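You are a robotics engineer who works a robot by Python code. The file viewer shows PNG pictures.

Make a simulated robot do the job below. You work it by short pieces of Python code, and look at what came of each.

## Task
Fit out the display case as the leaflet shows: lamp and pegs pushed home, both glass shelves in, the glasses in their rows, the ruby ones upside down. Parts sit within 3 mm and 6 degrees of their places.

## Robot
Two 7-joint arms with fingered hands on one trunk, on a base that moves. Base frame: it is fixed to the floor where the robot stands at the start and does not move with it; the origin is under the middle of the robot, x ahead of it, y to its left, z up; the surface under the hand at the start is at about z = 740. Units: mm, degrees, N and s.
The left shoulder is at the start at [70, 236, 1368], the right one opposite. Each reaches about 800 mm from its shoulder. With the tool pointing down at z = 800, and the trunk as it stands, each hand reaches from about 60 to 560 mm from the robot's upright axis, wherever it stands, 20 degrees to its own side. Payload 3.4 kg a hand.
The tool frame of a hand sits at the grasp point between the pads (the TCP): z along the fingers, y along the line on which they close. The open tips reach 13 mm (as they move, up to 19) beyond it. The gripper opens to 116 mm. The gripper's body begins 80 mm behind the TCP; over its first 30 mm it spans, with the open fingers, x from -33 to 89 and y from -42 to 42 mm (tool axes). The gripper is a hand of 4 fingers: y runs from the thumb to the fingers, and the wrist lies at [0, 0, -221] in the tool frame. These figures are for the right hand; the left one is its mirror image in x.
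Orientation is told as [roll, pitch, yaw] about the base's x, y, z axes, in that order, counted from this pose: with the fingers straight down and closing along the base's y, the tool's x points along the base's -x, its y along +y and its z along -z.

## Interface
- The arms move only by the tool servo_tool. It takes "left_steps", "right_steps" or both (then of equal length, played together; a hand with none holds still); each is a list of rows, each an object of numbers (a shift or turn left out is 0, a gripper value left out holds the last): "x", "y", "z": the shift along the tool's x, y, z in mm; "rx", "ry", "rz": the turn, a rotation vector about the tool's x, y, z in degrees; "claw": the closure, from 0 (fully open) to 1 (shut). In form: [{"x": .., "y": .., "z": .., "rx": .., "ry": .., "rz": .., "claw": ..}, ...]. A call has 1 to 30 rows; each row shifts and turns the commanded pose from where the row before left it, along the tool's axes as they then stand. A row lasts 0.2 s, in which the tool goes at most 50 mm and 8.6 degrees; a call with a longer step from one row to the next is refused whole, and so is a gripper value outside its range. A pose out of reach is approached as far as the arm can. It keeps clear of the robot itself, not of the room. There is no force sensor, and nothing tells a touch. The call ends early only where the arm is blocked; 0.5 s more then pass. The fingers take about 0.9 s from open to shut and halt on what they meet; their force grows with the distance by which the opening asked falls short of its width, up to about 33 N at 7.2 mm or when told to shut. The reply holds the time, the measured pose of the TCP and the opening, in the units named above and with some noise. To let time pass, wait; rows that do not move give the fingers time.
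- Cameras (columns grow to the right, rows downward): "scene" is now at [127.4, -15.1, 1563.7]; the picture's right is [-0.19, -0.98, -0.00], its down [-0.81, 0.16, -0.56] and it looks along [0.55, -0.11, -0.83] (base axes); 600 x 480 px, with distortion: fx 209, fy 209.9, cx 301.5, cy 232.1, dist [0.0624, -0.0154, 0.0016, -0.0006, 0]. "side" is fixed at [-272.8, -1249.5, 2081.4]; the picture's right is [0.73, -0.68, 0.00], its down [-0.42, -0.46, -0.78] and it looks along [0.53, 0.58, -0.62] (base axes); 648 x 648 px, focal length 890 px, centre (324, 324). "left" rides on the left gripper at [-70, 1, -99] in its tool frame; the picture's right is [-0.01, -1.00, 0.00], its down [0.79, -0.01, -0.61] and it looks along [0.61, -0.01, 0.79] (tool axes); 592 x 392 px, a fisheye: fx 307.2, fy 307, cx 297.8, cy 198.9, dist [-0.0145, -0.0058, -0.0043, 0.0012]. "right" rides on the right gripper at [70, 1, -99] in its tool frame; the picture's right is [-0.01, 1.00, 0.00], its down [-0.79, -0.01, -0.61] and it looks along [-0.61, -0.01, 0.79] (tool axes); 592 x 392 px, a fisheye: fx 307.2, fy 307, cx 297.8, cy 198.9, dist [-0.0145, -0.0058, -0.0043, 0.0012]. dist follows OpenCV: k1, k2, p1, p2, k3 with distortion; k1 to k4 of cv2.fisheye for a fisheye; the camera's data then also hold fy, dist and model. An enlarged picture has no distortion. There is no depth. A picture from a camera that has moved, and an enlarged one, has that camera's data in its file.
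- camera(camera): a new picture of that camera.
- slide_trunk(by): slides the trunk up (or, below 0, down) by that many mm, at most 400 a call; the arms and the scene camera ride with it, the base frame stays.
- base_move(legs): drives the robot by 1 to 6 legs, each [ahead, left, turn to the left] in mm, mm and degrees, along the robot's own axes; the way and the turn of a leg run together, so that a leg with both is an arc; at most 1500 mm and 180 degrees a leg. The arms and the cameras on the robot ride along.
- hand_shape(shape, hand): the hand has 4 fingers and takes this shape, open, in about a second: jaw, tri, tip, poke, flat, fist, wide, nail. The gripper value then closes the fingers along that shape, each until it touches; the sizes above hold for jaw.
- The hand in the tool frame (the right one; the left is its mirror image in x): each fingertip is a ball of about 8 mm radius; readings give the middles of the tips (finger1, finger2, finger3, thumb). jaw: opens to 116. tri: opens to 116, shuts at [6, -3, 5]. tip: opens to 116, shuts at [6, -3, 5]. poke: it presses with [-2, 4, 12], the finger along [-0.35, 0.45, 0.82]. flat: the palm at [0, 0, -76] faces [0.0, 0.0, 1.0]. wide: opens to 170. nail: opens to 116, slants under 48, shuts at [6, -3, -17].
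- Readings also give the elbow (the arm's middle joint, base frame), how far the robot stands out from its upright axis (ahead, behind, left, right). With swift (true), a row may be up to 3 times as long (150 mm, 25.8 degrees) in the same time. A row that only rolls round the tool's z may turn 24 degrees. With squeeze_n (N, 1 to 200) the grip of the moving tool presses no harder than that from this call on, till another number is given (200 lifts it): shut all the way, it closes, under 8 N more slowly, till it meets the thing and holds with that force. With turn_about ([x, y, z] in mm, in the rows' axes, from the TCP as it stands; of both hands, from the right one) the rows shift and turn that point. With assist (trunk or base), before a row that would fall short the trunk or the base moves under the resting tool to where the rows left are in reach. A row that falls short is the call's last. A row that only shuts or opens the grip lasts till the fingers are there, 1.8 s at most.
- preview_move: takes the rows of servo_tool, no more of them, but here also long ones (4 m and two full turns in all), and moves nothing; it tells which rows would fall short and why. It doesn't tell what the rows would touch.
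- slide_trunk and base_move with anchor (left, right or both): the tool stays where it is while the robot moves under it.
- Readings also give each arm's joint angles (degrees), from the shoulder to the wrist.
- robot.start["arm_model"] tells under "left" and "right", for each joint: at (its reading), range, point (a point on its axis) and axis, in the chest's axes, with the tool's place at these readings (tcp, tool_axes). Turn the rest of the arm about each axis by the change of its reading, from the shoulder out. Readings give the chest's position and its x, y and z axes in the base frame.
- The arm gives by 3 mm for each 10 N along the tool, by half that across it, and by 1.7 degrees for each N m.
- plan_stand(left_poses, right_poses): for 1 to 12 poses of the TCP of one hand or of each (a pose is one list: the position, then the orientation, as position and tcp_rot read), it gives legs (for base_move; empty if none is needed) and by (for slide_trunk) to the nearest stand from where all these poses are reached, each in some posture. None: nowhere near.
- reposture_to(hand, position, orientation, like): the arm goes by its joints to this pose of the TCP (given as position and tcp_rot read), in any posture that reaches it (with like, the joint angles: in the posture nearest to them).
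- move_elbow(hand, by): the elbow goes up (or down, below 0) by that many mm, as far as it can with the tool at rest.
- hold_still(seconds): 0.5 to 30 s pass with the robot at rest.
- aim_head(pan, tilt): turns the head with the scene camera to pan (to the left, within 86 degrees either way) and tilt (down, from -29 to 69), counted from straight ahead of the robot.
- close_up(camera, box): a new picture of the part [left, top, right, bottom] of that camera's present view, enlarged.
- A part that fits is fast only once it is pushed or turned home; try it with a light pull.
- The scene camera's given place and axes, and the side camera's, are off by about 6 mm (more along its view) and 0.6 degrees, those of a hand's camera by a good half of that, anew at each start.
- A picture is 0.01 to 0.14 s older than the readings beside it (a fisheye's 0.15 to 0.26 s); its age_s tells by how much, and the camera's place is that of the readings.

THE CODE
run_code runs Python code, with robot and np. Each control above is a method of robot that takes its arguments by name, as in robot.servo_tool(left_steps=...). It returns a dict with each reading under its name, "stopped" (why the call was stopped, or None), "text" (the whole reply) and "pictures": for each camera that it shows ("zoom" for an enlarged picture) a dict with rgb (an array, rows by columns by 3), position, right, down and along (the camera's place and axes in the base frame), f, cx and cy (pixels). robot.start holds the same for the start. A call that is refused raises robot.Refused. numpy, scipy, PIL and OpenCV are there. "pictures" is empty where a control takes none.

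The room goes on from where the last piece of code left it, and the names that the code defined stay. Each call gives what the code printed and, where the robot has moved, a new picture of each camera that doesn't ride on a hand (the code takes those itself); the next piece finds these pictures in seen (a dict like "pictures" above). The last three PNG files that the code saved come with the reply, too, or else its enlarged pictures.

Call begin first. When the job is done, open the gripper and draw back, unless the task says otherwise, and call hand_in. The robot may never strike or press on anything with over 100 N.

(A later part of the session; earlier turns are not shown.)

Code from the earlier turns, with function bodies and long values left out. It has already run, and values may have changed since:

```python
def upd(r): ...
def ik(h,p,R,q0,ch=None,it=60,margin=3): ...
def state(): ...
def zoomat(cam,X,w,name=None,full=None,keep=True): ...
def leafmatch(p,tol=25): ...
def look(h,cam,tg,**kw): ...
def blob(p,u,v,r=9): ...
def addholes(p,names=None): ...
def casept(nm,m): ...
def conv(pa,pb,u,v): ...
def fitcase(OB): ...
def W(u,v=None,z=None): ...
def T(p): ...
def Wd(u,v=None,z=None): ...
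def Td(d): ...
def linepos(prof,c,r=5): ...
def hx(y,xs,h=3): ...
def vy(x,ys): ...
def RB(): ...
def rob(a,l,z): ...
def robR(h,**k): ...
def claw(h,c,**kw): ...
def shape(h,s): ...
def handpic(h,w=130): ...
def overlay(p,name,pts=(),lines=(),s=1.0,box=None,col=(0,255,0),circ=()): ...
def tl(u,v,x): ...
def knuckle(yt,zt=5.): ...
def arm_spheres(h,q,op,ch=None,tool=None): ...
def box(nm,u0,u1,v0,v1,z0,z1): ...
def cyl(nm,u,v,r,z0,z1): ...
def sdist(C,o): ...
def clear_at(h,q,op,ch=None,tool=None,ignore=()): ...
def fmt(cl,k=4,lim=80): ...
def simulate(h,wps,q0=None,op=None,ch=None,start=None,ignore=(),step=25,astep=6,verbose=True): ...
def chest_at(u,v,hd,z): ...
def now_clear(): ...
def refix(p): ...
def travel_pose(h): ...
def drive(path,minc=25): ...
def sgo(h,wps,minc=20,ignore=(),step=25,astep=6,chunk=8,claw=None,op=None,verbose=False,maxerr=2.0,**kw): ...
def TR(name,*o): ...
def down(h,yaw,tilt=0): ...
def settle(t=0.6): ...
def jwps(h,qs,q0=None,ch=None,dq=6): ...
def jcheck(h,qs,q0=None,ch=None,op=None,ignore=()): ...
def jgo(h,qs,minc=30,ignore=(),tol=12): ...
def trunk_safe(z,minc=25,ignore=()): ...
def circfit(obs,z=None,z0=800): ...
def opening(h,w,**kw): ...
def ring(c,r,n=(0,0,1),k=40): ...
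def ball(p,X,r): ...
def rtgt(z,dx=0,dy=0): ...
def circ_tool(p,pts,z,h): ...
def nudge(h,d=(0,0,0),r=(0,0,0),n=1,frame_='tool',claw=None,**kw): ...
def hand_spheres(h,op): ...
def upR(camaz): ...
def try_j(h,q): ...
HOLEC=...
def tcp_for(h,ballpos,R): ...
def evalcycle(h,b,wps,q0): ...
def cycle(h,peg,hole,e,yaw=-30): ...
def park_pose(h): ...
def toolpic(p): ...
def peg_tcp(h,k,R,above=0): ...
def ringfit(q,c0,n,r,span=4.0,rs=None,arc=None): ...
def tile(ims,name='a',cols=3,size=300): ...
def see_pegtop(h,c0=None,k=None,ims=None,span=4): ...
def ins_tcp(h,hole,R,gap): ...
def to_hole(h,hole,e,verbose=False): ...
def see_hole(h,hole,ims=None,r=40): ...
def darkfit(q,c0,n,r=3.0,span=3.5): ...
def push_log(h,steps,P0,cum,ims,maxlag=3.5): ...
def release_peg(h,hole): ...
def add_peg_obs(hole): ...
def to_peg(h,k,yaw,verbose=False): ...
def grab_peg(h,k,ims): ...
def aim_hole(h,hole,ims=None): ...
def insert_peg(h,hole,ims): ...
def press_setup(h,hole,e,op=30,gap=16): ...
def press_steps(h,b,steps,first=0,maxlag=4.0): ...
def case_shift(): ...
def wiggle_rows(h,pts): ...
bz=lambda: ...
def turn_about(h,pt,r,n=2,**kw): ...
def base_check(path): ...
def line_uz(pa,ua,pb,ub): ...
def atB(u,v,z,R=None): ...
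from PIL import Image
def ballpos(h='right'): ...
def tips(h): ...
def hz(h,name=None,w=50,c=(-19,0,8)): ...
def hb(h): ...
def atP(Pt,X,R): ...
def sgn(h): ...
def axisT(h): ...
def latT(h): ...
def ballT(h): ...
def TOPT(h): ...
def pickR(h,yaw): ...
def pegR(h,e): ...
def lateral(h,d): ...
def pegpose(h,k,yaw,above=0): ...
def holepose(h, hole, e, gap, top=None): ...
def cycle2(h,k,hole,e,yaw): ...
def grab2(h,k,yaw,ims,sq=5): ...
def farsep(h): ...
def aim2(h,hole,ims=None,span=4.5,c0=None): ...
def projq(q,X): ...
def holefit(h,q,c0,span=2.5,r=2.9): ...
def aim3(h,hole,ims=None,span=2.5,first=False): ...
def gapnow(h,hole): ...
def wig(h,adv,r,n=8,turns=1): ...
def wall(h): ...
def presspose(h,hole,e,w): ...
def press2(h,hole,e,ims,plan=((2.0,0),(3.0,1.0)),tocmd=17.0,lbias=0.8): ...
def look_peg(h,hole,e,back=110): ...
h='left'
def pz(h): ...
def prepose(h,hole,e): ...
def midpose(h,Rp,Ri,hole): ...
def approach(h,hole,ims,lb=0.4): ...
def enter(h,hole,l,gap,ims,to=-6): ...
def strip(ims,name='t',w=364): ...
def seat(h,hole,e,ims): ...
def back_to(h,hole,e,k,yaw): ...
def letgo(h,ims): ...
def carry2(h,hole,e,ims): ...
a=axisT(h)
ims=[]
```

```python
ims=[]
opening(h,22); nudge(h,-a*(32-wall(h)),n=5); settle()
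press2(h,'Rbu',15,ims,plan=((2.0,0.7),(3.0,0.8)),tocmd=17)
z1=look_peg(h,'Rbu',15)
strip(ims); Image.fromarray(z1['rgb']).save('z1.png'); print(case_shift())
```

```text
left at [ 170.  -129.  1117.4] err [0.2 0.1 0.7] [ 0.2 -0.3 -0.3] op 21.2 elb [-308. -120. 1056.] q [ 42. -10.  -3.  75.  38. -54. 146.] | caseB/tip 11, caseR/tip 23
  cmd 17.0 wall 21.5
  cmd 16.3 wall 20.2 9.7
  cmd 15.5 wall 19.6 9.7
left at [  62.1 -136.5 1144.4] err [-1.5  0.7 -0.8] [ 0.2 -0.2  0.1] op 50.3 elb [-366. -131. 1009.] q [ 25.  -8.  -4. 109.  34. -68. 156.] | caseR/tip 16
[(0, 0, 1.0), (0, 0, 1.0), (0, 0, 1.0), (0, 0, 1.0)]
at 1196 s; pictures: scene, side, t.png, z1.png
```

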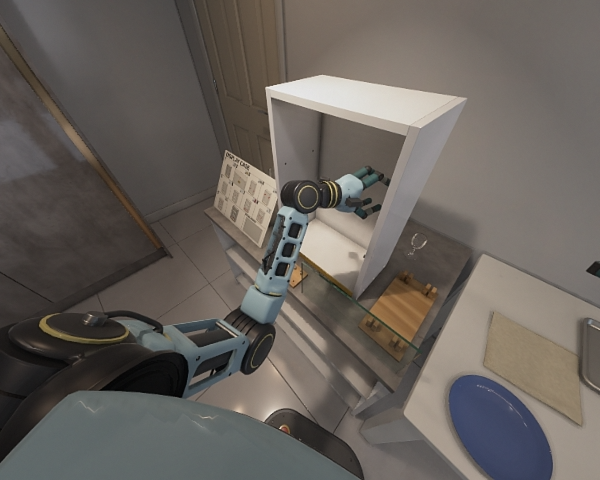

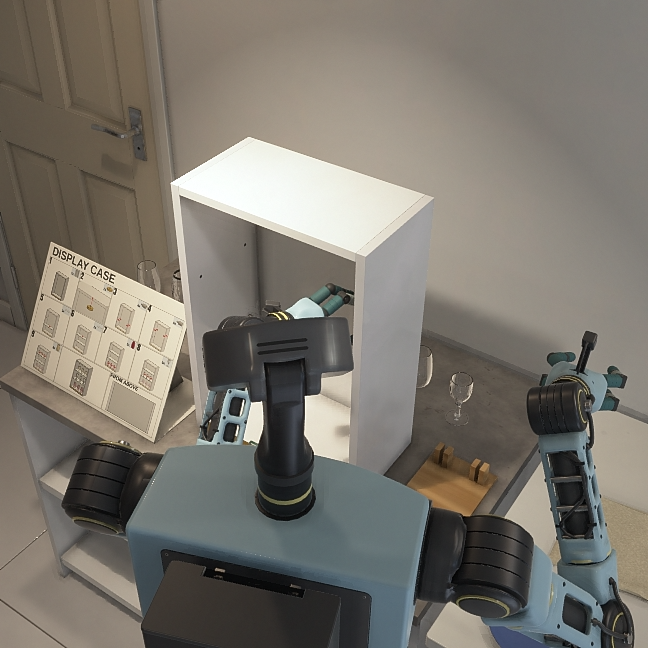

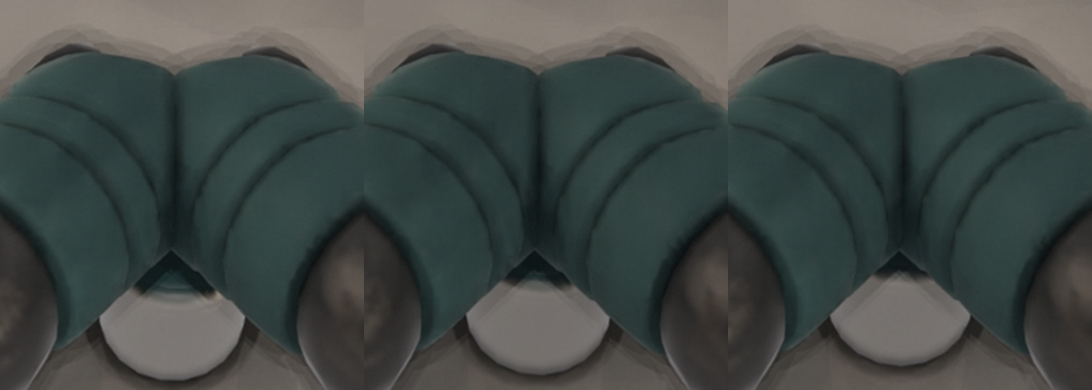

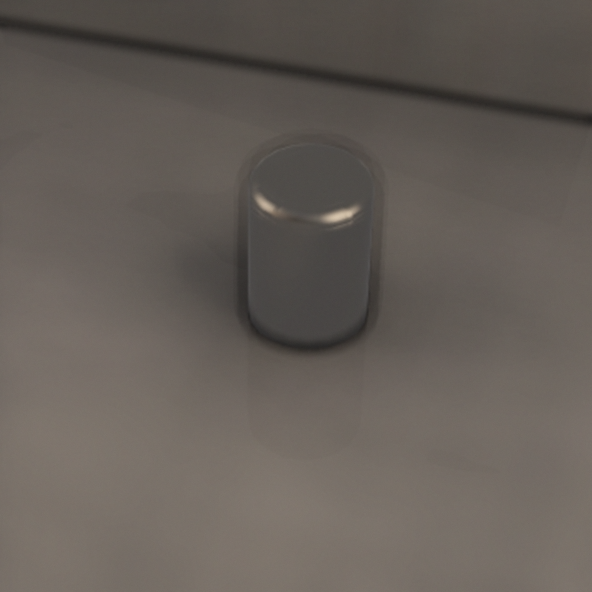

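```python
ims=[]
press2(h,'Rbu',15,ims,plan=((2.5,0.5),),tocmd=15.5,lbias=-0.5)
z1=look_peg(h,'Rbu',15)
Image.fromarray(z1['rgb']).save('z1.png'); print(case_shift())
add_peg_obs('Rbu')
ims=[]
back_to(h,'Rbu',15,'B2',-15)
GRIPD=4.3
grab2(h,'B2',-15,ims)
carry2(h,'Rfu',15,ims)
l,gap=approach(h,'Rfu',ims)
tile(ims,'t',5,380)
```

```text
left at [ 170.  -130.6 1117.1] err [ 0.1 -1.5  0.4] [-0.5 -0.2 -0.1] op 50.3 elb [-310. -124. 1058.] q [ 42. -10.  -2.  75.  38. -54. 146.] | caseB/tip 8, caseR/tip 22
  cmd 15.5 wall 20.8
  cmd 15.0 wall 18.8 8.0
left at [  63.4 -138.5 1144.6] err [-0.2 -1.4 -0.6] [0.2 0.  0. ] op 49.6 elb [-366. -129. 1007.] q [ 26.  -8.  -4. 108.  33. -68. 156.] | caseR/tip 14
[(0, 0, 1.0), (0, 0, 1.0), (0, 0, 1.0), (0, 0, 1.0)]
left at [-60.7  84.4 843.5] err [0.9 2.  0.8] [ 0.  -0.1  0.1] op 21.4 elb [-497.  -48.  981.] q [  5.  16.  13.  75.  85. -52.   7.] | 
left at [-60.7  80.4 797.7] err [ 0.8 -1.9 -1.7] [ 0.  -0.1  0.1] op 21.4 elb [-480.  -53.  985.] q [  8.  14.  14.  63.  88. -52.  -5.] | pegboard/tip 17, table/tip 28, caseF/tip 49
  above: s 3.4 [ 0.8  1.1 -2.3] ax 14.5
  at: s 3.7 [-0.1 -0.3  0.3] ax 0.6
  shut: s 3.8 [-0.2  0.1  0.6] ax 0.6
  held: s 4.2 [-0.2  0.1  0.6] 23.9
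left at [ -31.   -83.2 1134.4] err [ 1.3 -1.  -0.6] [0.3 0.3 0.1] op 0.0 elb [-430.  -99.  981.] q [ 13.   2.   5. 126.  47. -75. 156.] | 
left at [  33.8 -126.9 1116.8] err [-1.4  1.3 -0.2] [-0.2  0.  -0.1] op 0.0 elb [-405. -120.  990.] q [ 18.  -4.  -4. 114.  38. -66. 155.] | caseR/tip 26
  carried: s 2.8 moved [-0.1 -0.1  0.4] 23.9
  hole s 0.44 n 48 l -0.19 y -0.82 gap 15.1
  hole s 0.41 n 39 l 0.10 y -0.20 gap 8.2
  hole s 0.41 n 34 l -1.50 y 0.10 gap 3.7
  hole s 0.39 n 24 l -0.30 y 0.20 gap 2.8
at 1250 s; pictures: scene, side, z1.png, t.png
```

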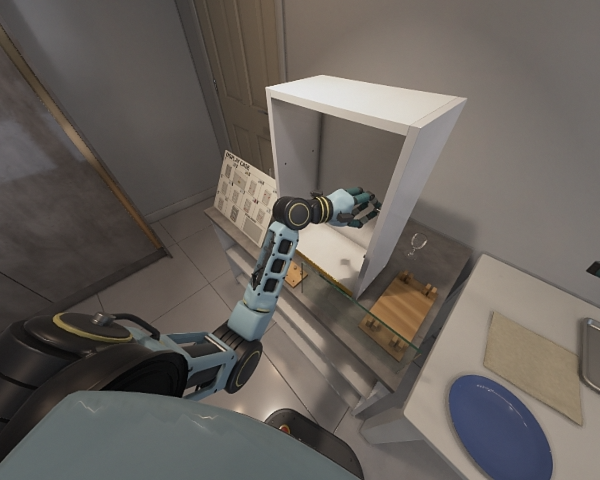

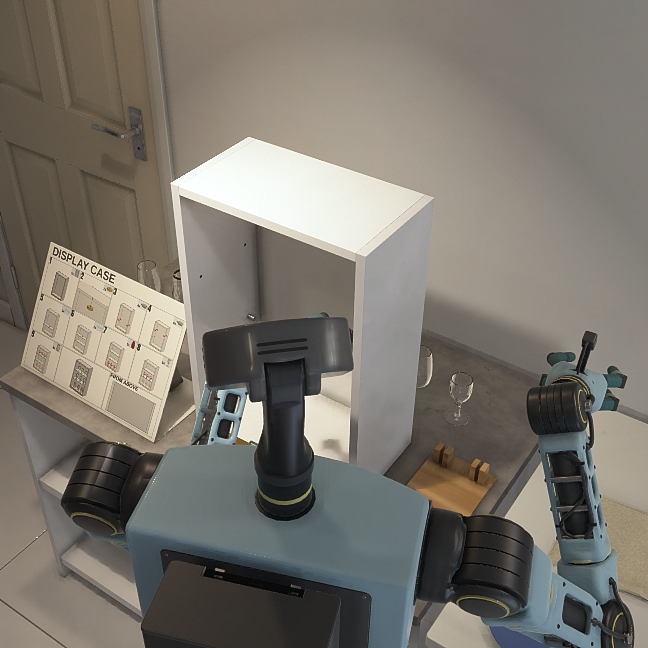

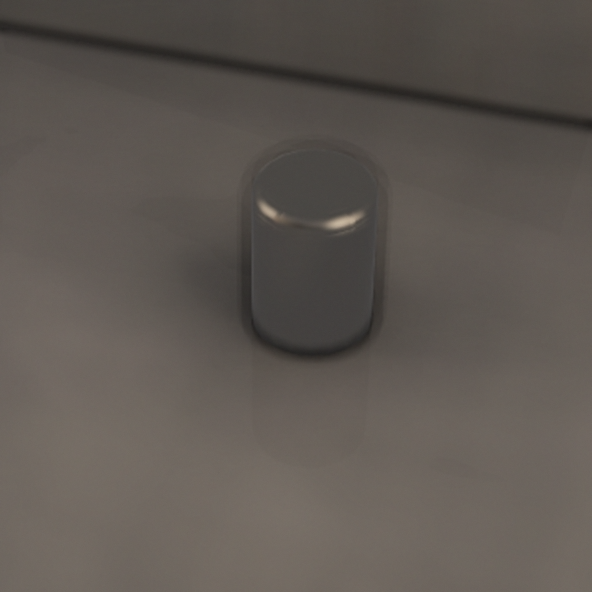

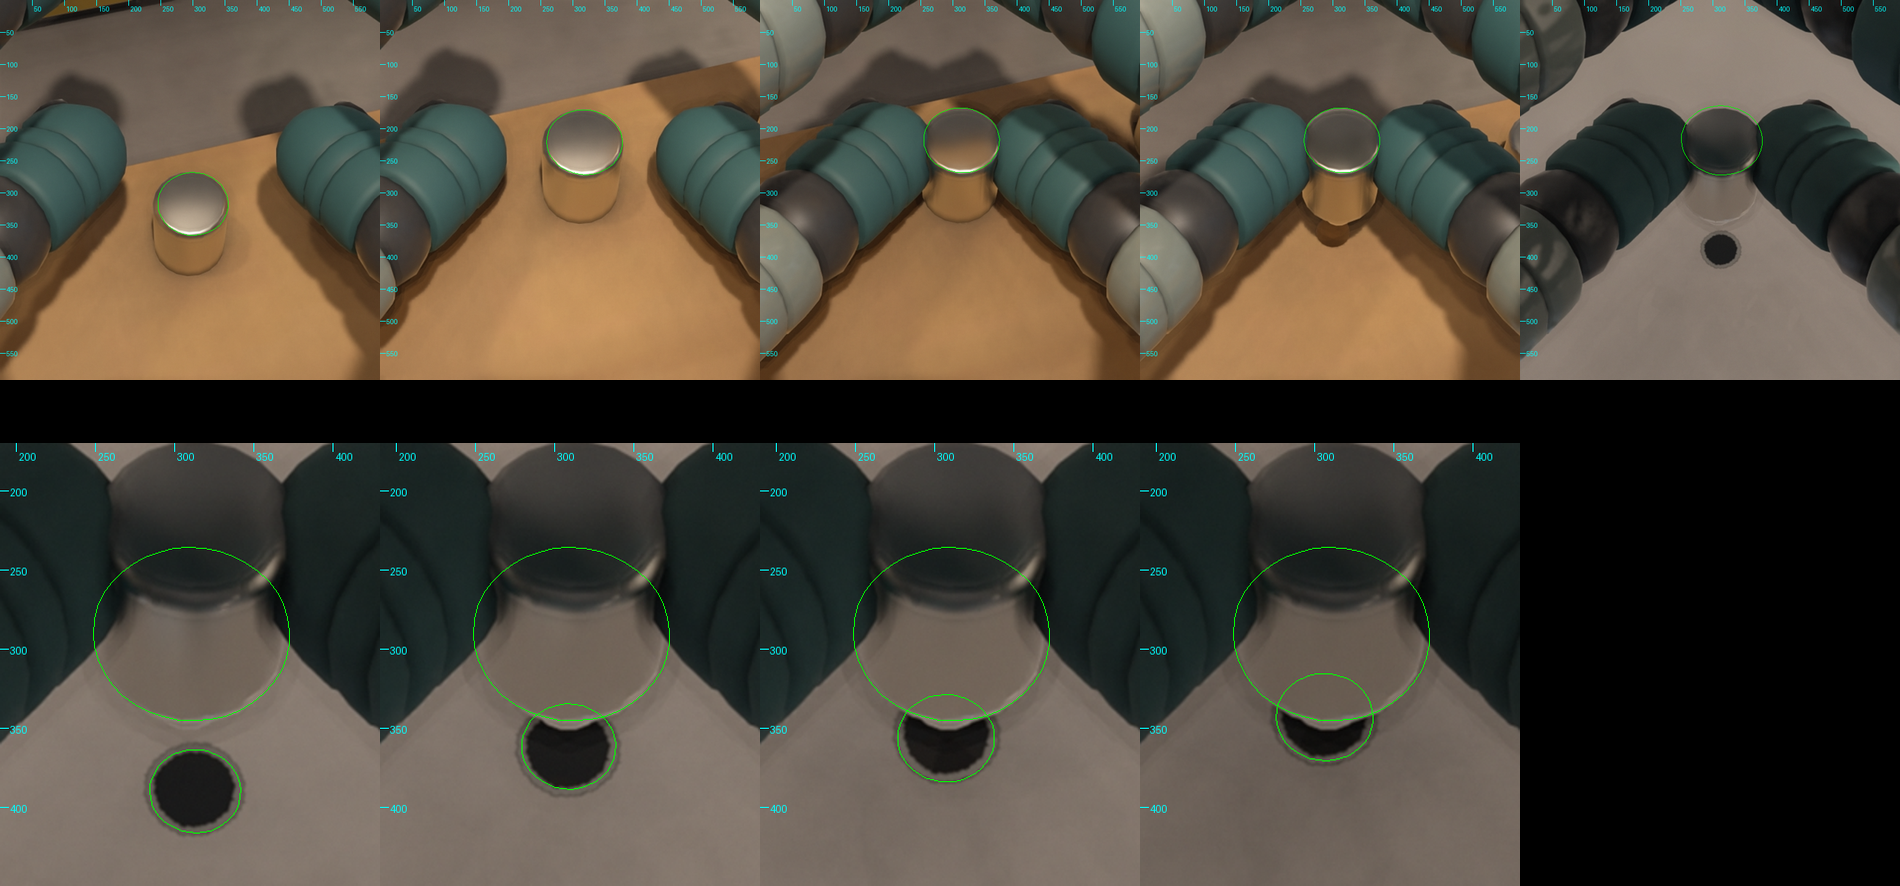

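```python
ims=[pz(h)]
enter(h,'Rfu',l*0.5,gap,ims,to=-3.8)
strip(ims)
```

```text
cmd 0.6 gap 2.6 23.9
  cmd -1.6 gap -1.8 23.9
  cmd -3.8 gap -2.6 23.9
at 1254 s; pictures: scene, side, t.png
```

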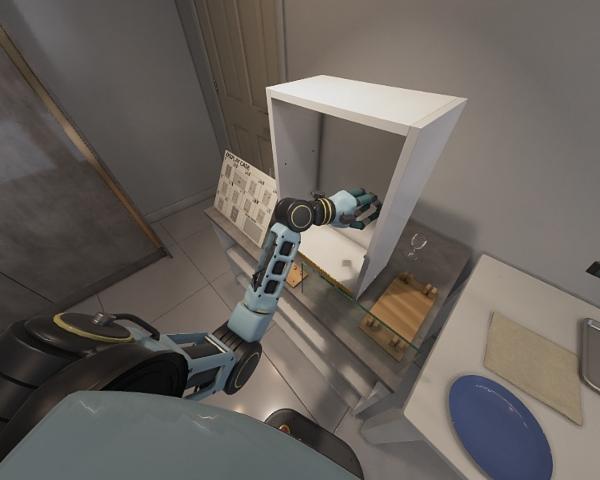

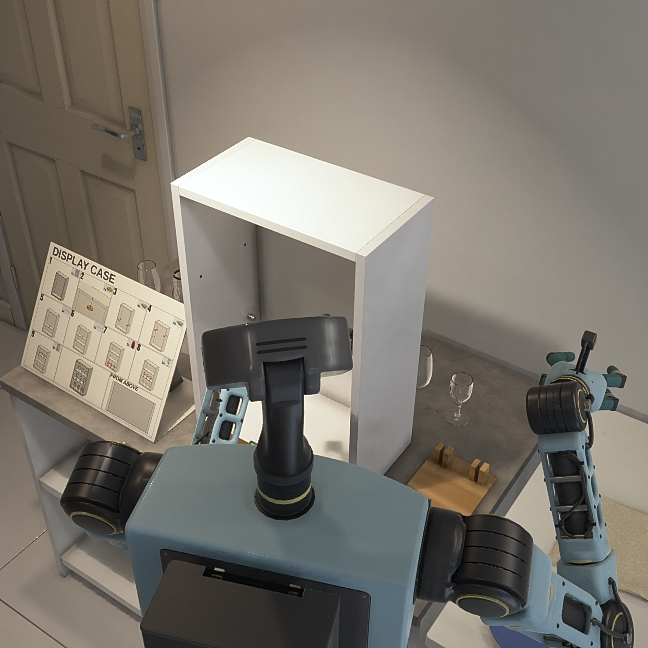

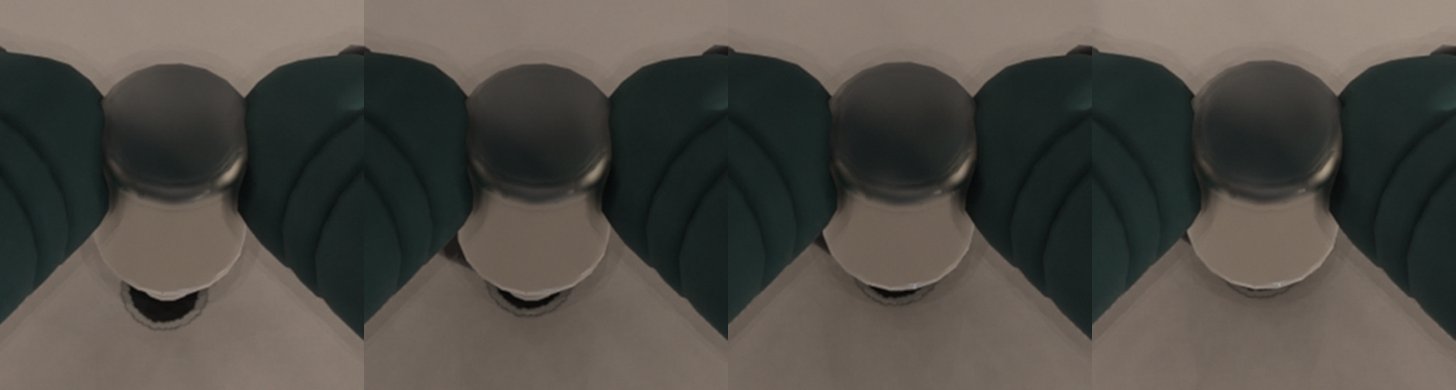

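```python
ims=[]
nudge(h,a*1.2,n=2)
claw(h,1,squeeze_n=15); settle(); ims.append(pz(h)); print('wall %.1f'%wall(h),farsep(h))
for i in range(2):
    wig(h,2.6,1.3,8,2); settle(); print('  gap %.1f wall %.1f'%(gapnow(h,'Rfu'),wall(h)),farsep(h)); ims.append(pz(h))
strip(ims,w=450)
```

```text
wall 15.5 22.3
  gap -5.2 wall 13.7 22.3
  gap -7.6 wall 11.3 22.3
at 1265 s; pictures: scene, side, t.png
```

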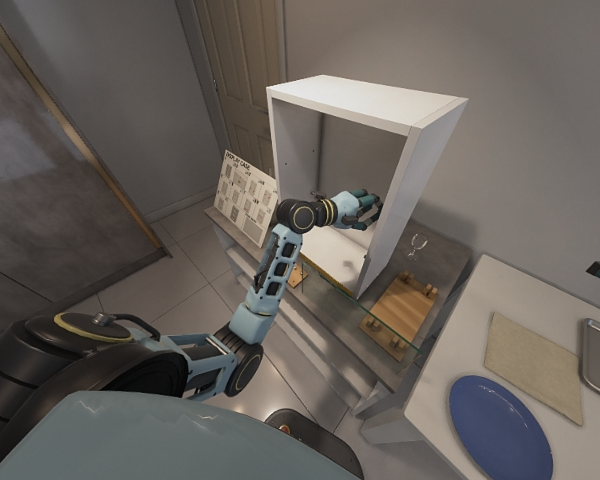

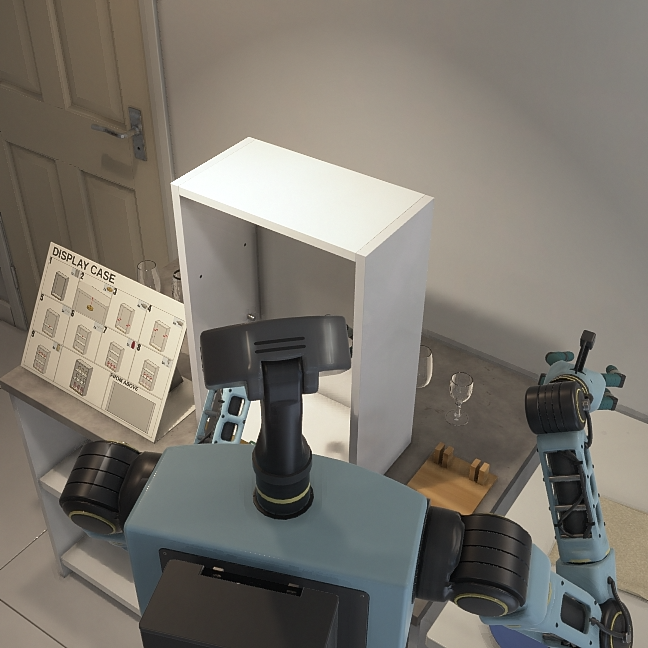

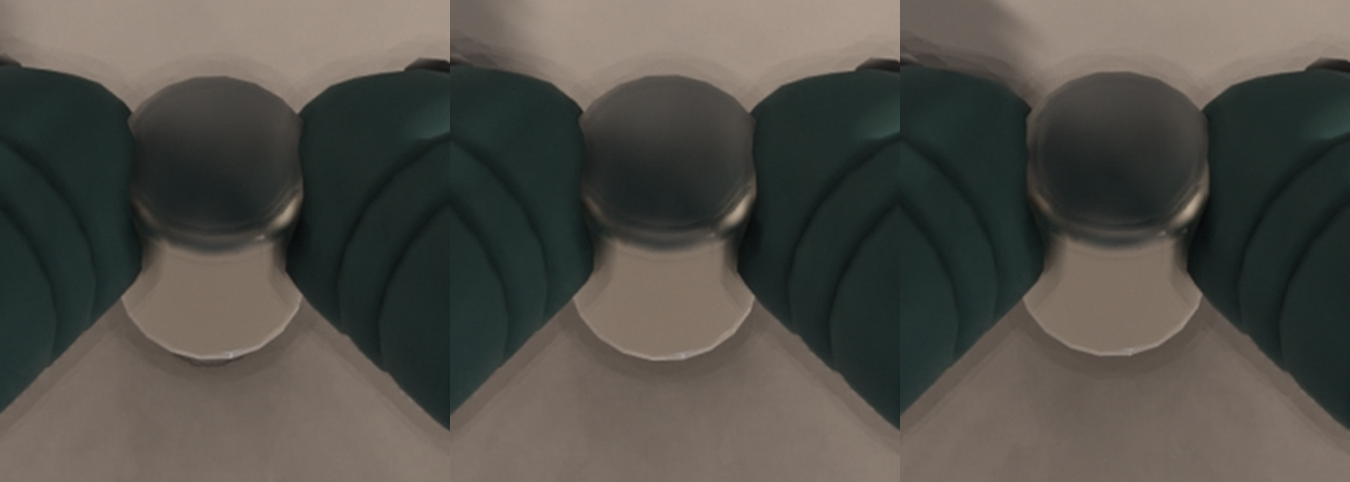

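```python
ims=[]
letgo(h,ims)
press2(h,'Rfu',15,ims,plan=((2.0,0.7),(3.0,0.8)),tocmd=16.5,lbias=0)
z1=look_peg(h,'Rfu',15)
strip(ims); Image.fromarray(z1['rgb']).save('z1.png'); print(case_shift())
add_peg_obs('Rfu')
```

```text
left at [  35.4 -130.4 1116.5] err [-0.4 -1.2 -0.2] [-0.1  0.  -0.1] op 22.1 elb [-402. -124.  991.] q [ 18.  -4.  -4. 114.  38. -66. 156.] | caseR/tip 22
  cmd 16.5 wall 21.1
  cmd 15.8 wall 19.1 10.0
  cmd 15.0 wall 20.7 10.0
left at [ -71.6 -136.9 1144.4] err [-1.   0.2 -0.8] [-0.3 -0.   0. ] op 50.3 elb [-457. -147.  969.] q [  5.  -5.  -0. 139.  38. -78. 160.] | 
[(0, 0, 1.0), (0, 0, 0.99), (0, 0, 1.0), (0, 0, 1.0)]
at 1287 s; pictures: scene, side, t.png, z1.png
```

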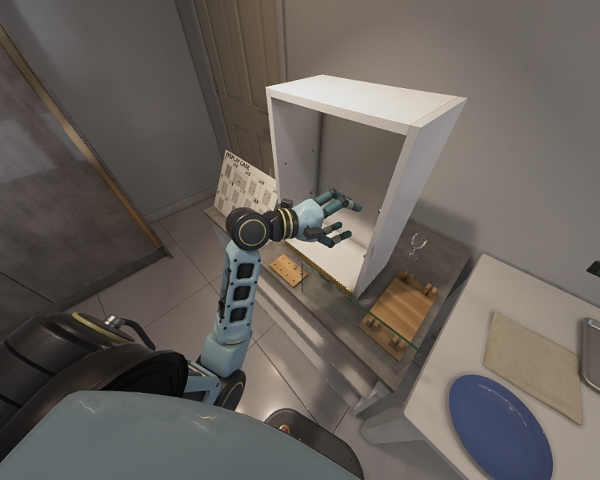

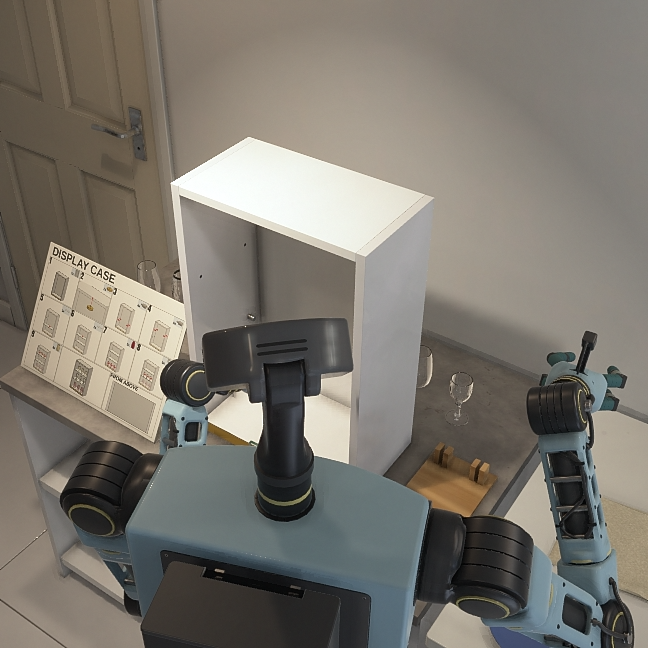

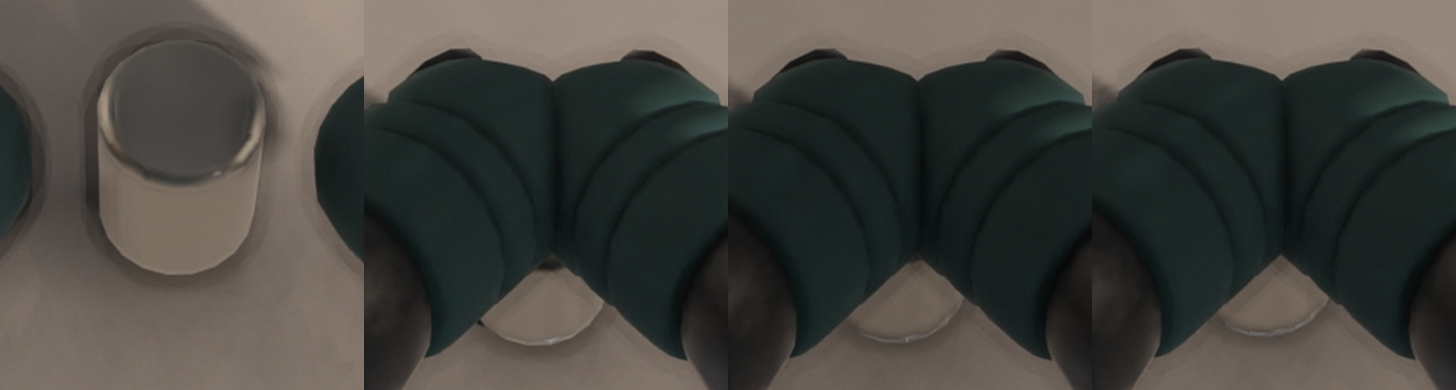

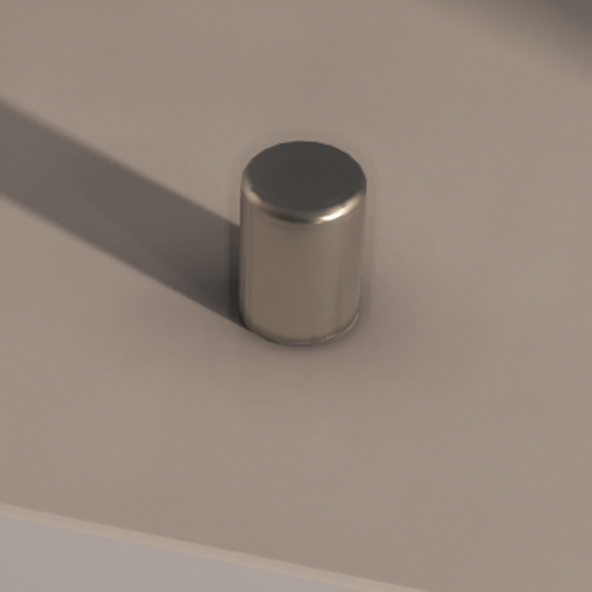

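```python
hr='right'
for SR in [(-550,365,-12,1160),(-550,365,-12,1220),(-540,380,-16,1220)]:
  chR=chest_at(*SR); print(SR)
  for k,hole,e,yaw in(('B3','Lbu',15,-20),('B4','Lfu',15,-30)):
    wps=cycle2(hr,k,hole,e,yaw)
    q0,er=ik(hr,*wps[0],np.array([-6,20,-35,128,-38,-66,145.]),chR); print(k,hole,np.round(q0),er)
    r=simulate(hr,[wps[1],wps[2],wps[3],wps[6]],q0=q0,start=wps[0],op=18,ch=chR,ignore=('pegboard','table'))
```

```text
(-550, 365, -12, 1160)
B3 Lbu [ -1.  27. -26. 121. -27. -57. 144.] 0.0010904060370472478
  sim [-61.2  46.4 783.4] ikerr 0.0 dq 4 [ -5.  21. -27. 102. -45. -41. 159.] elb [-547.   34.  900.] | shelfA/knuckle 42, caseF/tip 44
  sim [-61.2  46.4 893.4] ikerr 0.0 dq 4 [ -1.  27. -26. 121. -27. -56. 144.] elb [-534.    6.  911.] | shelfA/knuckle 42, caseF/tip 50
  sim [ -70.   80. 1040.] ikerr 0.0 dq 7 [ 11.  19.  -7. 137.  18. -79. 150.] elb [-470.   19.  912.] | shelfA/knuckle 44
  sim [ 169.9  151.4 1116.7] ikerr 0.0 dq 8 [ 53.  -6.  -4.  72.  31. -55. 159.] elb [-295.  101. 1020.] | caseL/tip 1, caseB/tip 12
B4 Lfu [ -0.  23. -24. 118. -33. -62. 147.] 0.0012176602477352012
  sim [-62.1  10.7 783.4] ikerr 0.0 dq 4 [ -3.  20. -26. 100. -49. -48. 164.] elb [-535.   40.  898.] | shelfA/knuckle 14, caseF/tip 43
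  sim [-62.1  10.7 893.4] ikerr 0.0 dq 4 [ -0.  23. -24. 118. -33. -62. 147.] elb [-525.   21.  904.] | shelfA/knuckle 14, caseF/tip 48
  sim [ -70.   80. 1040.] ikerr 0.0 dq 6 [ 13.  10.  -9. 137.   8. -85. 148.] elb [-453.   58.  904.] | shelfA/knuckle 20
  sim [  35.7  151.4 1116.7] ikerr 0.0 dq 3 [ 31. -11.   0. 113.  24. -75. 162.] elb [-361.  136.  945.] | caseL/tip 1
(-550, 365, -12, 1220)
B3 Lbu [ -4.  26. -28. 112. -36. -48. 153.] 0.006091354062684375
  sim [-61.2  46.4 783.4] ikerr 0.0 dq 8 [ -7.  13. -22.  89. -61. -30. 169.] elb [-544.   73.  950.] | shelfA/knuckle 42, caseF/tip 44
  sim [-61.2  46.4 893.4] ikerr 0.0 dq 7 [ -6.  21. -24. 112. -36. -45. 147.] elb [-551.   37.  959.] | shelfA/knuckle 42, caseF/tip 50
  sim [ -70.   80. 1040.] ikerr 0.0 dq 8 [  1.  22.  -9. 134.  15. -65. 150.] elb [-517.   19.  965.] | shelfA/knuckle 44
  sim [ 169.9  151.4 1116.7] ikerr 0.0 dq 8 [ 47.  -3.  -7.  71.  35. -48. 156.] elb [-313.   94. 1055.] | caseL/tip 1, caseB/tip 12
B4 Lfu [ -2.  22. -26. 109. -41. -55. 156.] 0.007738482559760572
  sim [-62.1  10.7 783.4] ikerr 0.0 dq 9 [ -6.   5. -14.  86. -67. -32. 169.] elb [-534.  105.  946.] | shelfA/knuckle 14, caseF/tip 43
  sim [-62.1  10.7 893.4] ikerr 0.0 dq 7 [ -8.   9. -15. 109. -43. -46. 143.] elb [-545.   88.  948.] | shelfA/knuckle 14, caseF/tip 48
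  sim [ -70.   80. 1040.] ikerr 0.0 dq 8 [  1.   4.  -7. 135.   4. -73. 140.] elb [-501.  100.  948.] | shelfA/knuckle 20
  sim [  35.7  151.4 1116.7] ikerr 0.0 dq 3 [ 22. -14.   2. 112.  26. -69. 153.] elb [-393.  157.  985.] | caseL/tip 1
(-540, 380, -16, 1220)
B3 Lbu [ -1.  26. -30. 110. -34. -46. 151.] 0.00574252685249693
  sim [-61.2  46.4 783.4] ikerr 0.0 dq 7 [ -4.  14. -26.  87. -59. -29. 169.] elb [-545.   78.  951.] | shelfA/knuckle 42, caseF/tip 44
  sim [-61.2  46.4 893.4] ikerr 0.0 dq 7 [ -3.  23. -28. 110. -34. -45. 148.] elb [-551.   38.  963.] | shelfA/knuckle 42, caseF/tip 50
  sim [ -70.   80. 1040.] ikerr 0.0 dq 8 [  5.  26. -13. 132.  18. -63. 152.] elb [-522.   12.  975.] | shelfA/knuckle 44
  sim [ 169.9  151.4 1116.7] ikerr 0.0 dq 8 [ 49.  -3. -12.  67.  40. -46. 156.] elb [-316.   93. 1063.] | caseL/tip 1, caseB/tip 12
B4 Lfu [ -0.  22. -28. 107. -39. -52. 154.] 0.007067454257749607
  sim [-62.1  10.7 783.4] ikerr 0.0 dq 9 [ -4.   7. -18.  84. -65. -32. 169.] elb [-534.  108.  947.] | shelfA/knuckle 14, caseF/tip 43
  sim [-62.1  10.7 893.4] ikerr 0.0 dq 7 [ -5.  12. -19. 107. -41. -46. 144.] elb [-545.   87.  950.] | shelfA/knuckle 14, caseF/tip 48
  sim [ -70.   80. 1040.] ikerr 0.0 dq 8 [  3.   8.  -9. 133.   8. -72. 142.] elb [-503.   92.  951.] | shelfA/knuckle 20
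  sim [  35.7  151.4 1116.7] ikerr 0.0 dq 3 [ 23. -11.  -1. 110.  29. -68. 155.] elb [-396.  150.  985.] | caseL/tip 1
at 1287 s; pictures: none, as the robot has not moved
```

```python
drive([(-780,-440,20)])
sgo('left',[(rob(520,350,-60),robR('left',yaw=15,down=25))])
drive([(-800,-100,0),(-790,400,-12)])
trunk_safe(1160)
h='right'; SR=(-550,365,-12,1160); chR=chest_at(*SR)
opening(h,22,squeeze_n=8)
w0=pegpose(h,'B3',-20,130); w0=(w0[0]+Wd(-10,30,0),w0[1])
q0,er=ik(h,*w0,np.array([-1,27,-26,121,-27,-57,144.]),chR); print(np.round(q0),er)
jgo(h,[q0])
drive([SR[:3]])
upd(robot.aim_head(pan=-25,tilt=45))
state(); now_clear()
```

```text
base path: table2/BASE 33, caseR/ltip 62, table/BASE 64, pegRfu/ltip 97, caseT/lknuckle 125
base None [-775.5 -432.6   20.1]
left at [-408.6   74.9 1177.9] err [-1.6  0.4 -0.5] [-0.2 -0.1 -0.2] op 50.4 elb [-776.    6. 1047.] q [ 16.  40.   6. 137.  18. -89. 122.] | 
base path: 
base None [-800.  -104.3    0.2]
base None [-795.5  397.4  -11.9]
trunk: 
chest z 1159.6
[ -1.  24. -29. 126. -30. -63. 142.] 0.028377423926178556
joint path: shelfA/tip 198 lowest tcp 912
right None [-312.7  111.4  910.7] [  1.  27. -32. 125. -30. -64. 144.] dq [ 2.  2. -2. -0.  0. -2.  3.]
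base path: leaf/ltip 69, shelfA/rknuckle 72, caseL/rknuckle 85, pegLfl/rdist 98, table/BASE 122, caseF/rtip 129
base None [-542.6  367.   -12.1]
t 1309.2; robot x, y, heading [-91.5, -31.8, 0.5]; chest position [-90.9, -31.7, 1160.0]; trunk travel left (down, up) [-667.0, 273.0]; stands out [558.0, 263.0, 491.0, 417.0]; head pan, tilt [-24.9, 45.0]; 
left [426.0, 327.1, 1099.6] [-0.2, -64.9, 15.7] 50.4 jaw elbow [55.8, 383.6, 970.6] [16.4, 40.4, 5.2, 136.6, 18.1, -89.4, 122.4]
right [438.0, -208.8, 911.2] [0.6, 69.8, 172.7] 20.8 jaw elbow [9.1, -376.7, 911.1] [1.0, 26.7, -31.5, 125.4, -29.8, -64.1, 144.5]
left leaf/tip 64, leafstand/tip 172
right shelfA/knuckle 74, caseL/knuckle 78, pegLfl/dist 92, leaf/knuckle 111
at 1309 s; pictures: scene, side
```

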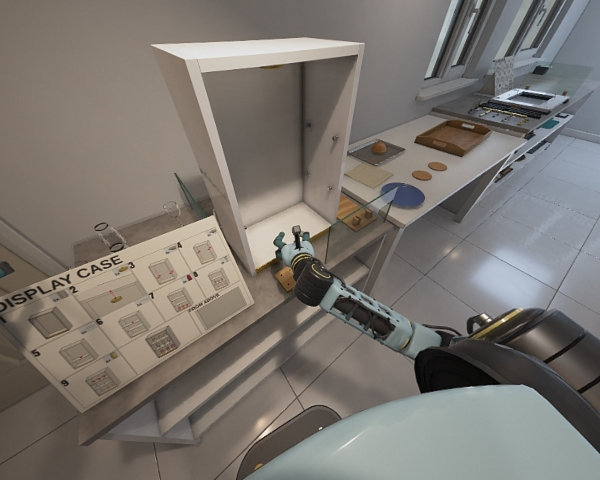

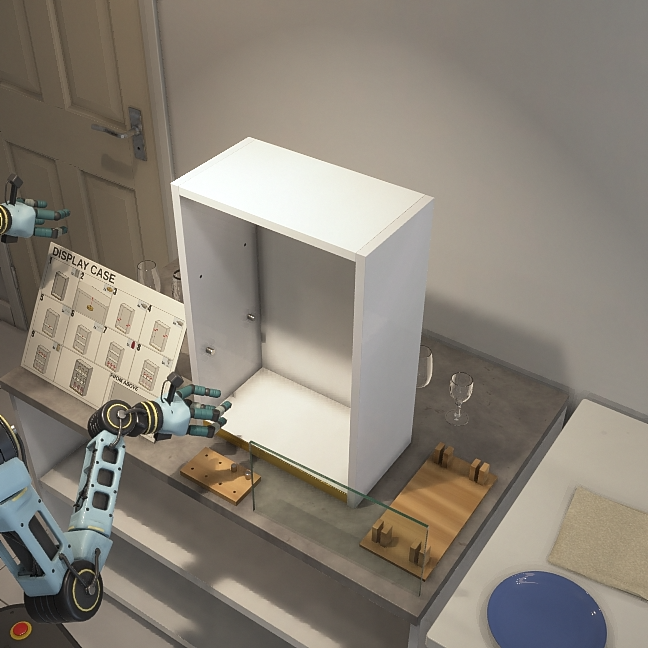

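```python
h='right'; a=axisT(h); GRIPD=4.6
ims=[]
sgo(h,[pegpose(h,'B3',-20,100),pegpose(h,'B3',-20,60)],minc=10,step=15)
grab2(h,'B3',-20,ims)
carry2(h,'Lbu',15,ims)
l,gap=approach(h,'Lbu',ims,lb=0.6)
tile(ims,'t',5,380)
```

```text
right at [-61.8  45.8 843.8] err [-0.6 -0.6  0.7] [0.3 0.  0.2] op 20.8 elb [-546.   14.  908.] q [ -5.  27. -26. 115. -34. -49. 151.] | shelfA/knuckle 40
right at [-60.7  45.8 797.1] err [ 0.5 -0.6 -2. ] [-0.5 -0.1  0.2] op 20.8 elb [-554.   45.  896.] q [ -9.  19. -23. 106. -43. -39. 152.] | pegboard/tip 16, table/tip 27, shelfA/knuckle 41
  above: s 3.1 [-0.5 -0.1 -1.4] ax 14.1
  at: s 3.6 [-0.2 -0.5 -0.6] ax -1.1
  at: s 3.5 [0.3 0.2 0.7] ax 2.2
  at: s 3.4 [ 0.1 -0.3  0.3] ax 0.6
  shut: s 3.6 [ 0.1 -0.9  0.3] ax 0.6
  held: s 4.1 [ 0.1 -0.9  0.3] 22.5
right at [ 124.3   89.5 1129.3] err [-0.1 -1.6  0.4] [-0.   0.2 -0. ] op 2.9 elb [-303.   97.  999.] q [ 48.  -5.   8.  86.  32. -69. 153.] | caseB/tip 59
right at [ 169.9  127.9 1116.6] err [ 0.6 -0.7  0.6] [-0.   0.1 -0. ] op 2.9 elb [-291.  111. 1019.] q [ 53.  -9.   5.  74.  29. -60. 152.] | caseB/tip 14, caseL/tip 25
  carried: s 2.7 moved [-0.1 -0.2 -0.3] 22.5
  hole s 0.35 n 48 l -0.36 y 0.18 gap 15.0
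  hole s 0.35 n 40 l -1.50 y -0.30 gap 5.9
  hole s 0.36 n 30 l -0.50 y -0.20 gap 5.0
  hole s 0.39 n 24 l -0.50 y 0.40 gap 3.0
at 1341 s; pictures: scene, side, t.png
```

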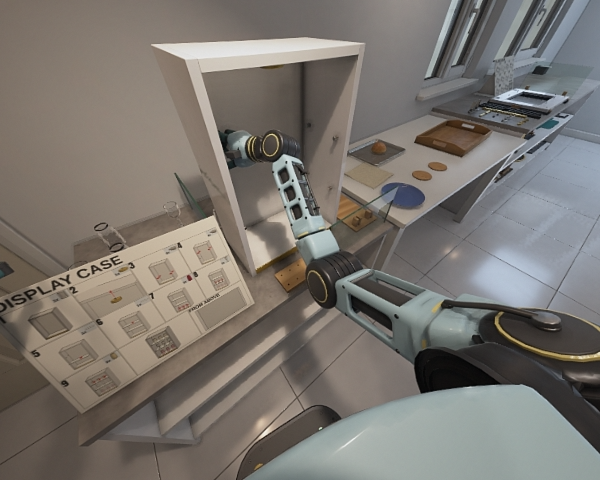

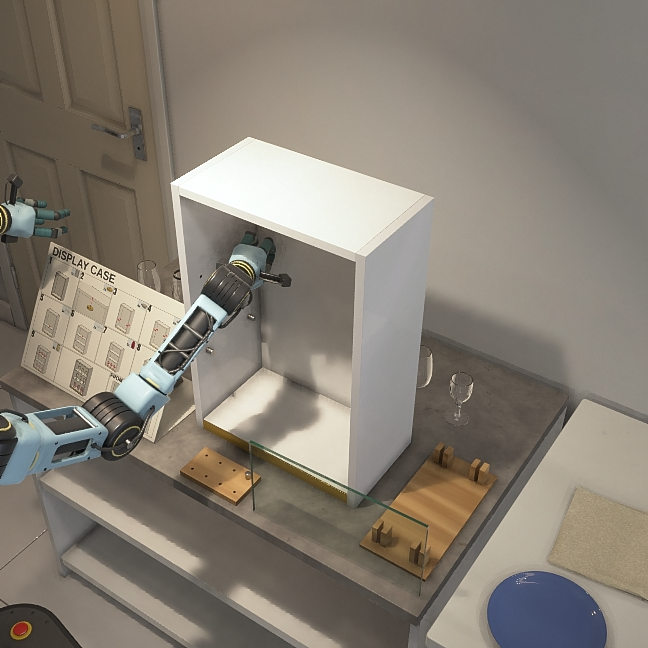

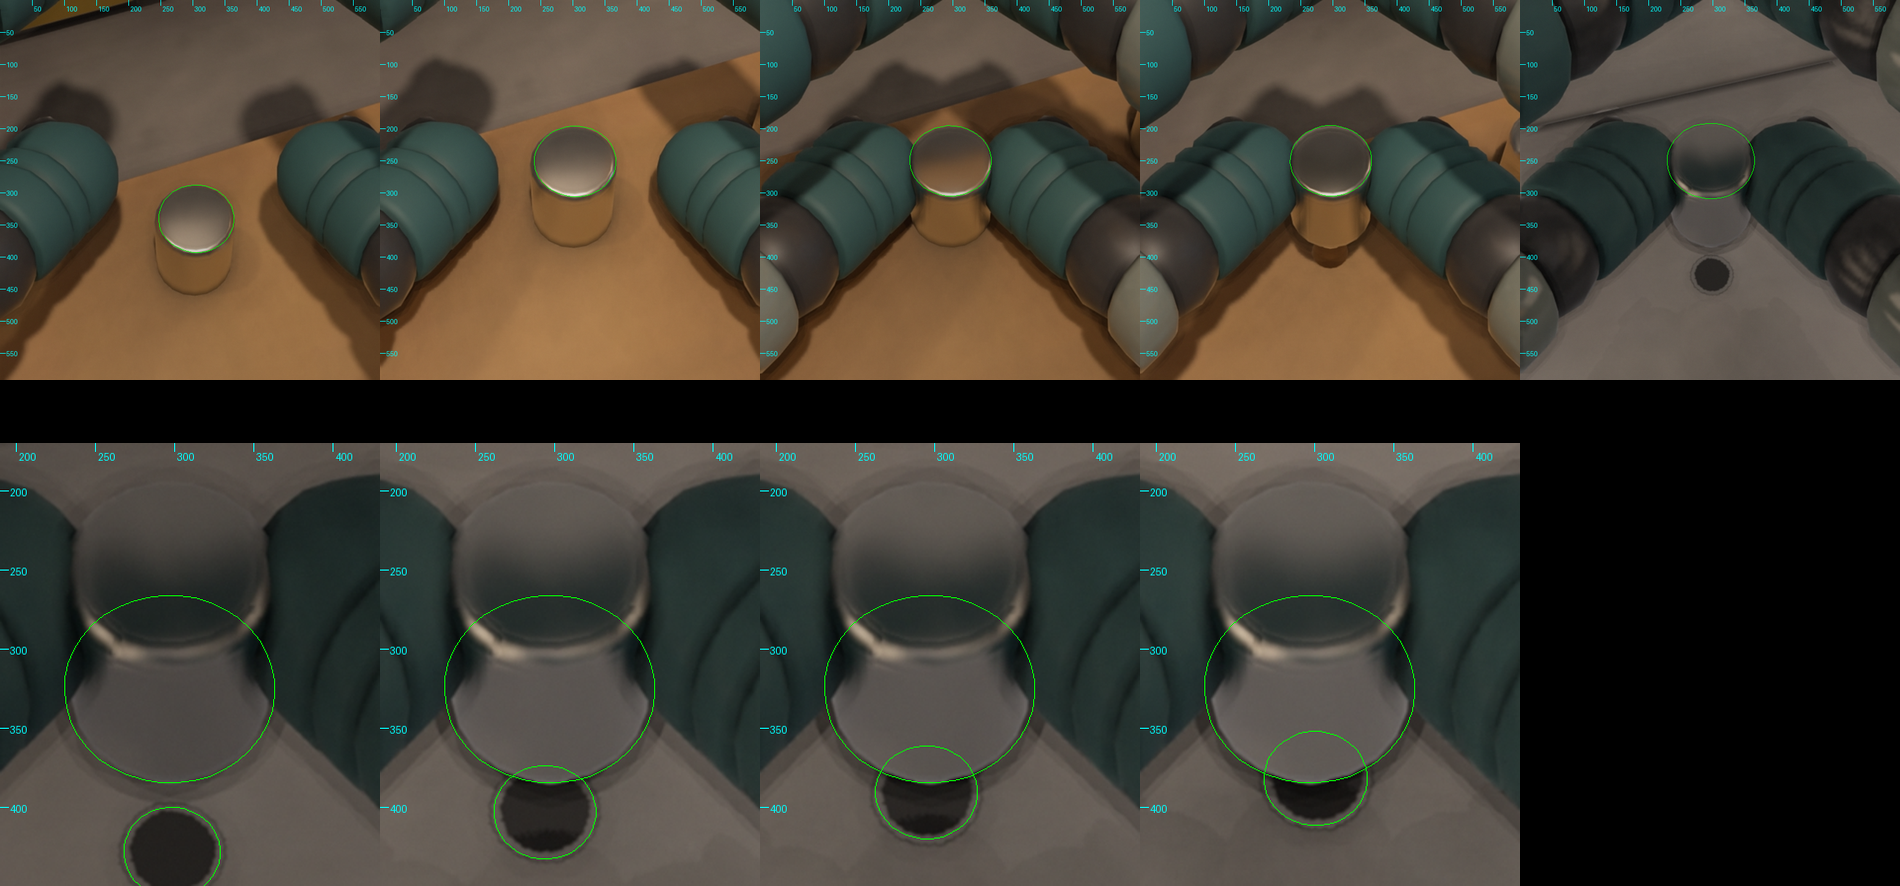

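```python
ims=[pz(h)]
enter(h,'Lbu',l,gap,ims,to=-3.6)
strip(ims)
```

```text
cmd 0.8 gap -0.4 22.5
  cmd -1.4 gap -1.9 22.5
  cmd -3.6 gap -3.8 22.5
at 1345 s; pictures: scene, side, t.png
```

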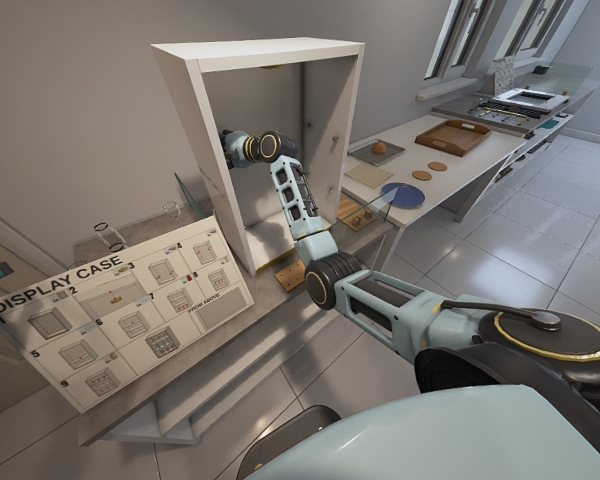

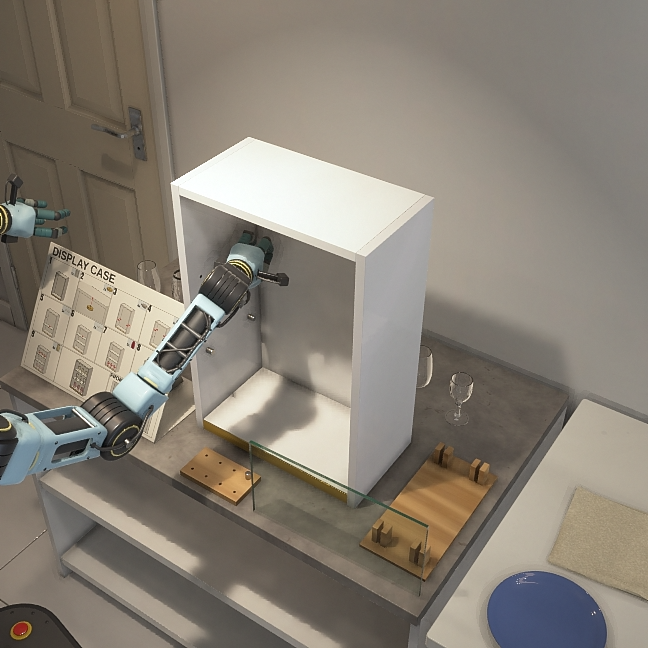

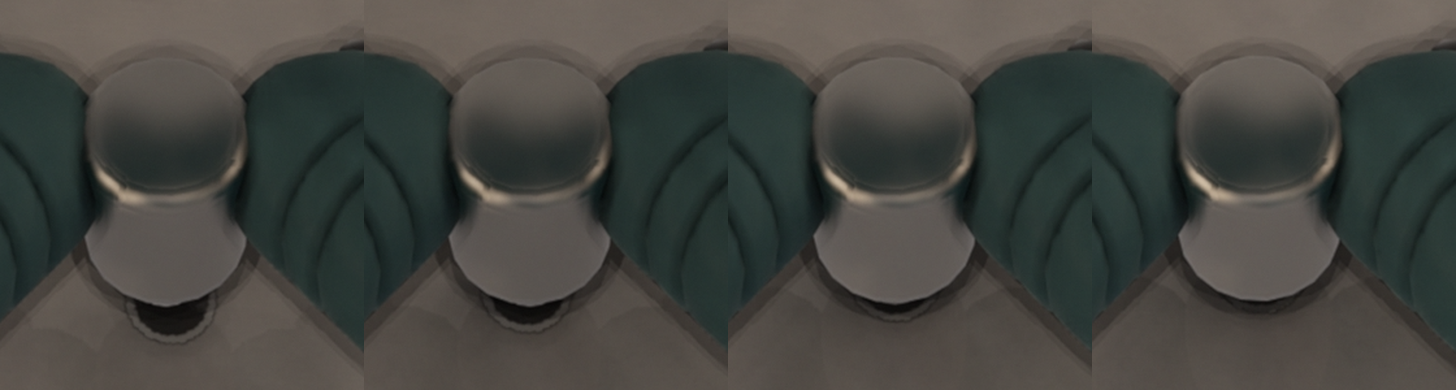

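```python
def firm(h,hole,ims):
    a=axisT(h); nudge(h,a*1.2,n=2)
    claw(h,1,squeeze_n=15); settle(); ims.append(pz(h)); print('wall %.1f'%wall(h),farsep(h))
    for i in range(2):
        wig(h,2.6,1.3,8,2); settle(); print('  gap %.1f wall %.1f'%(gapnow(h,hole),wall(h)),farsep(h)); ims.append(pz(h))
ims=[]; firm(h,'Lbu',ims); strip(ims,w=450)
```

```text
wall 15.6 21.8
  gap -5.5 wall 13.2 21.8
  gap -6.2 wall 12.4 21.8
at 1355 s; pictures: scene, side, t.png
```

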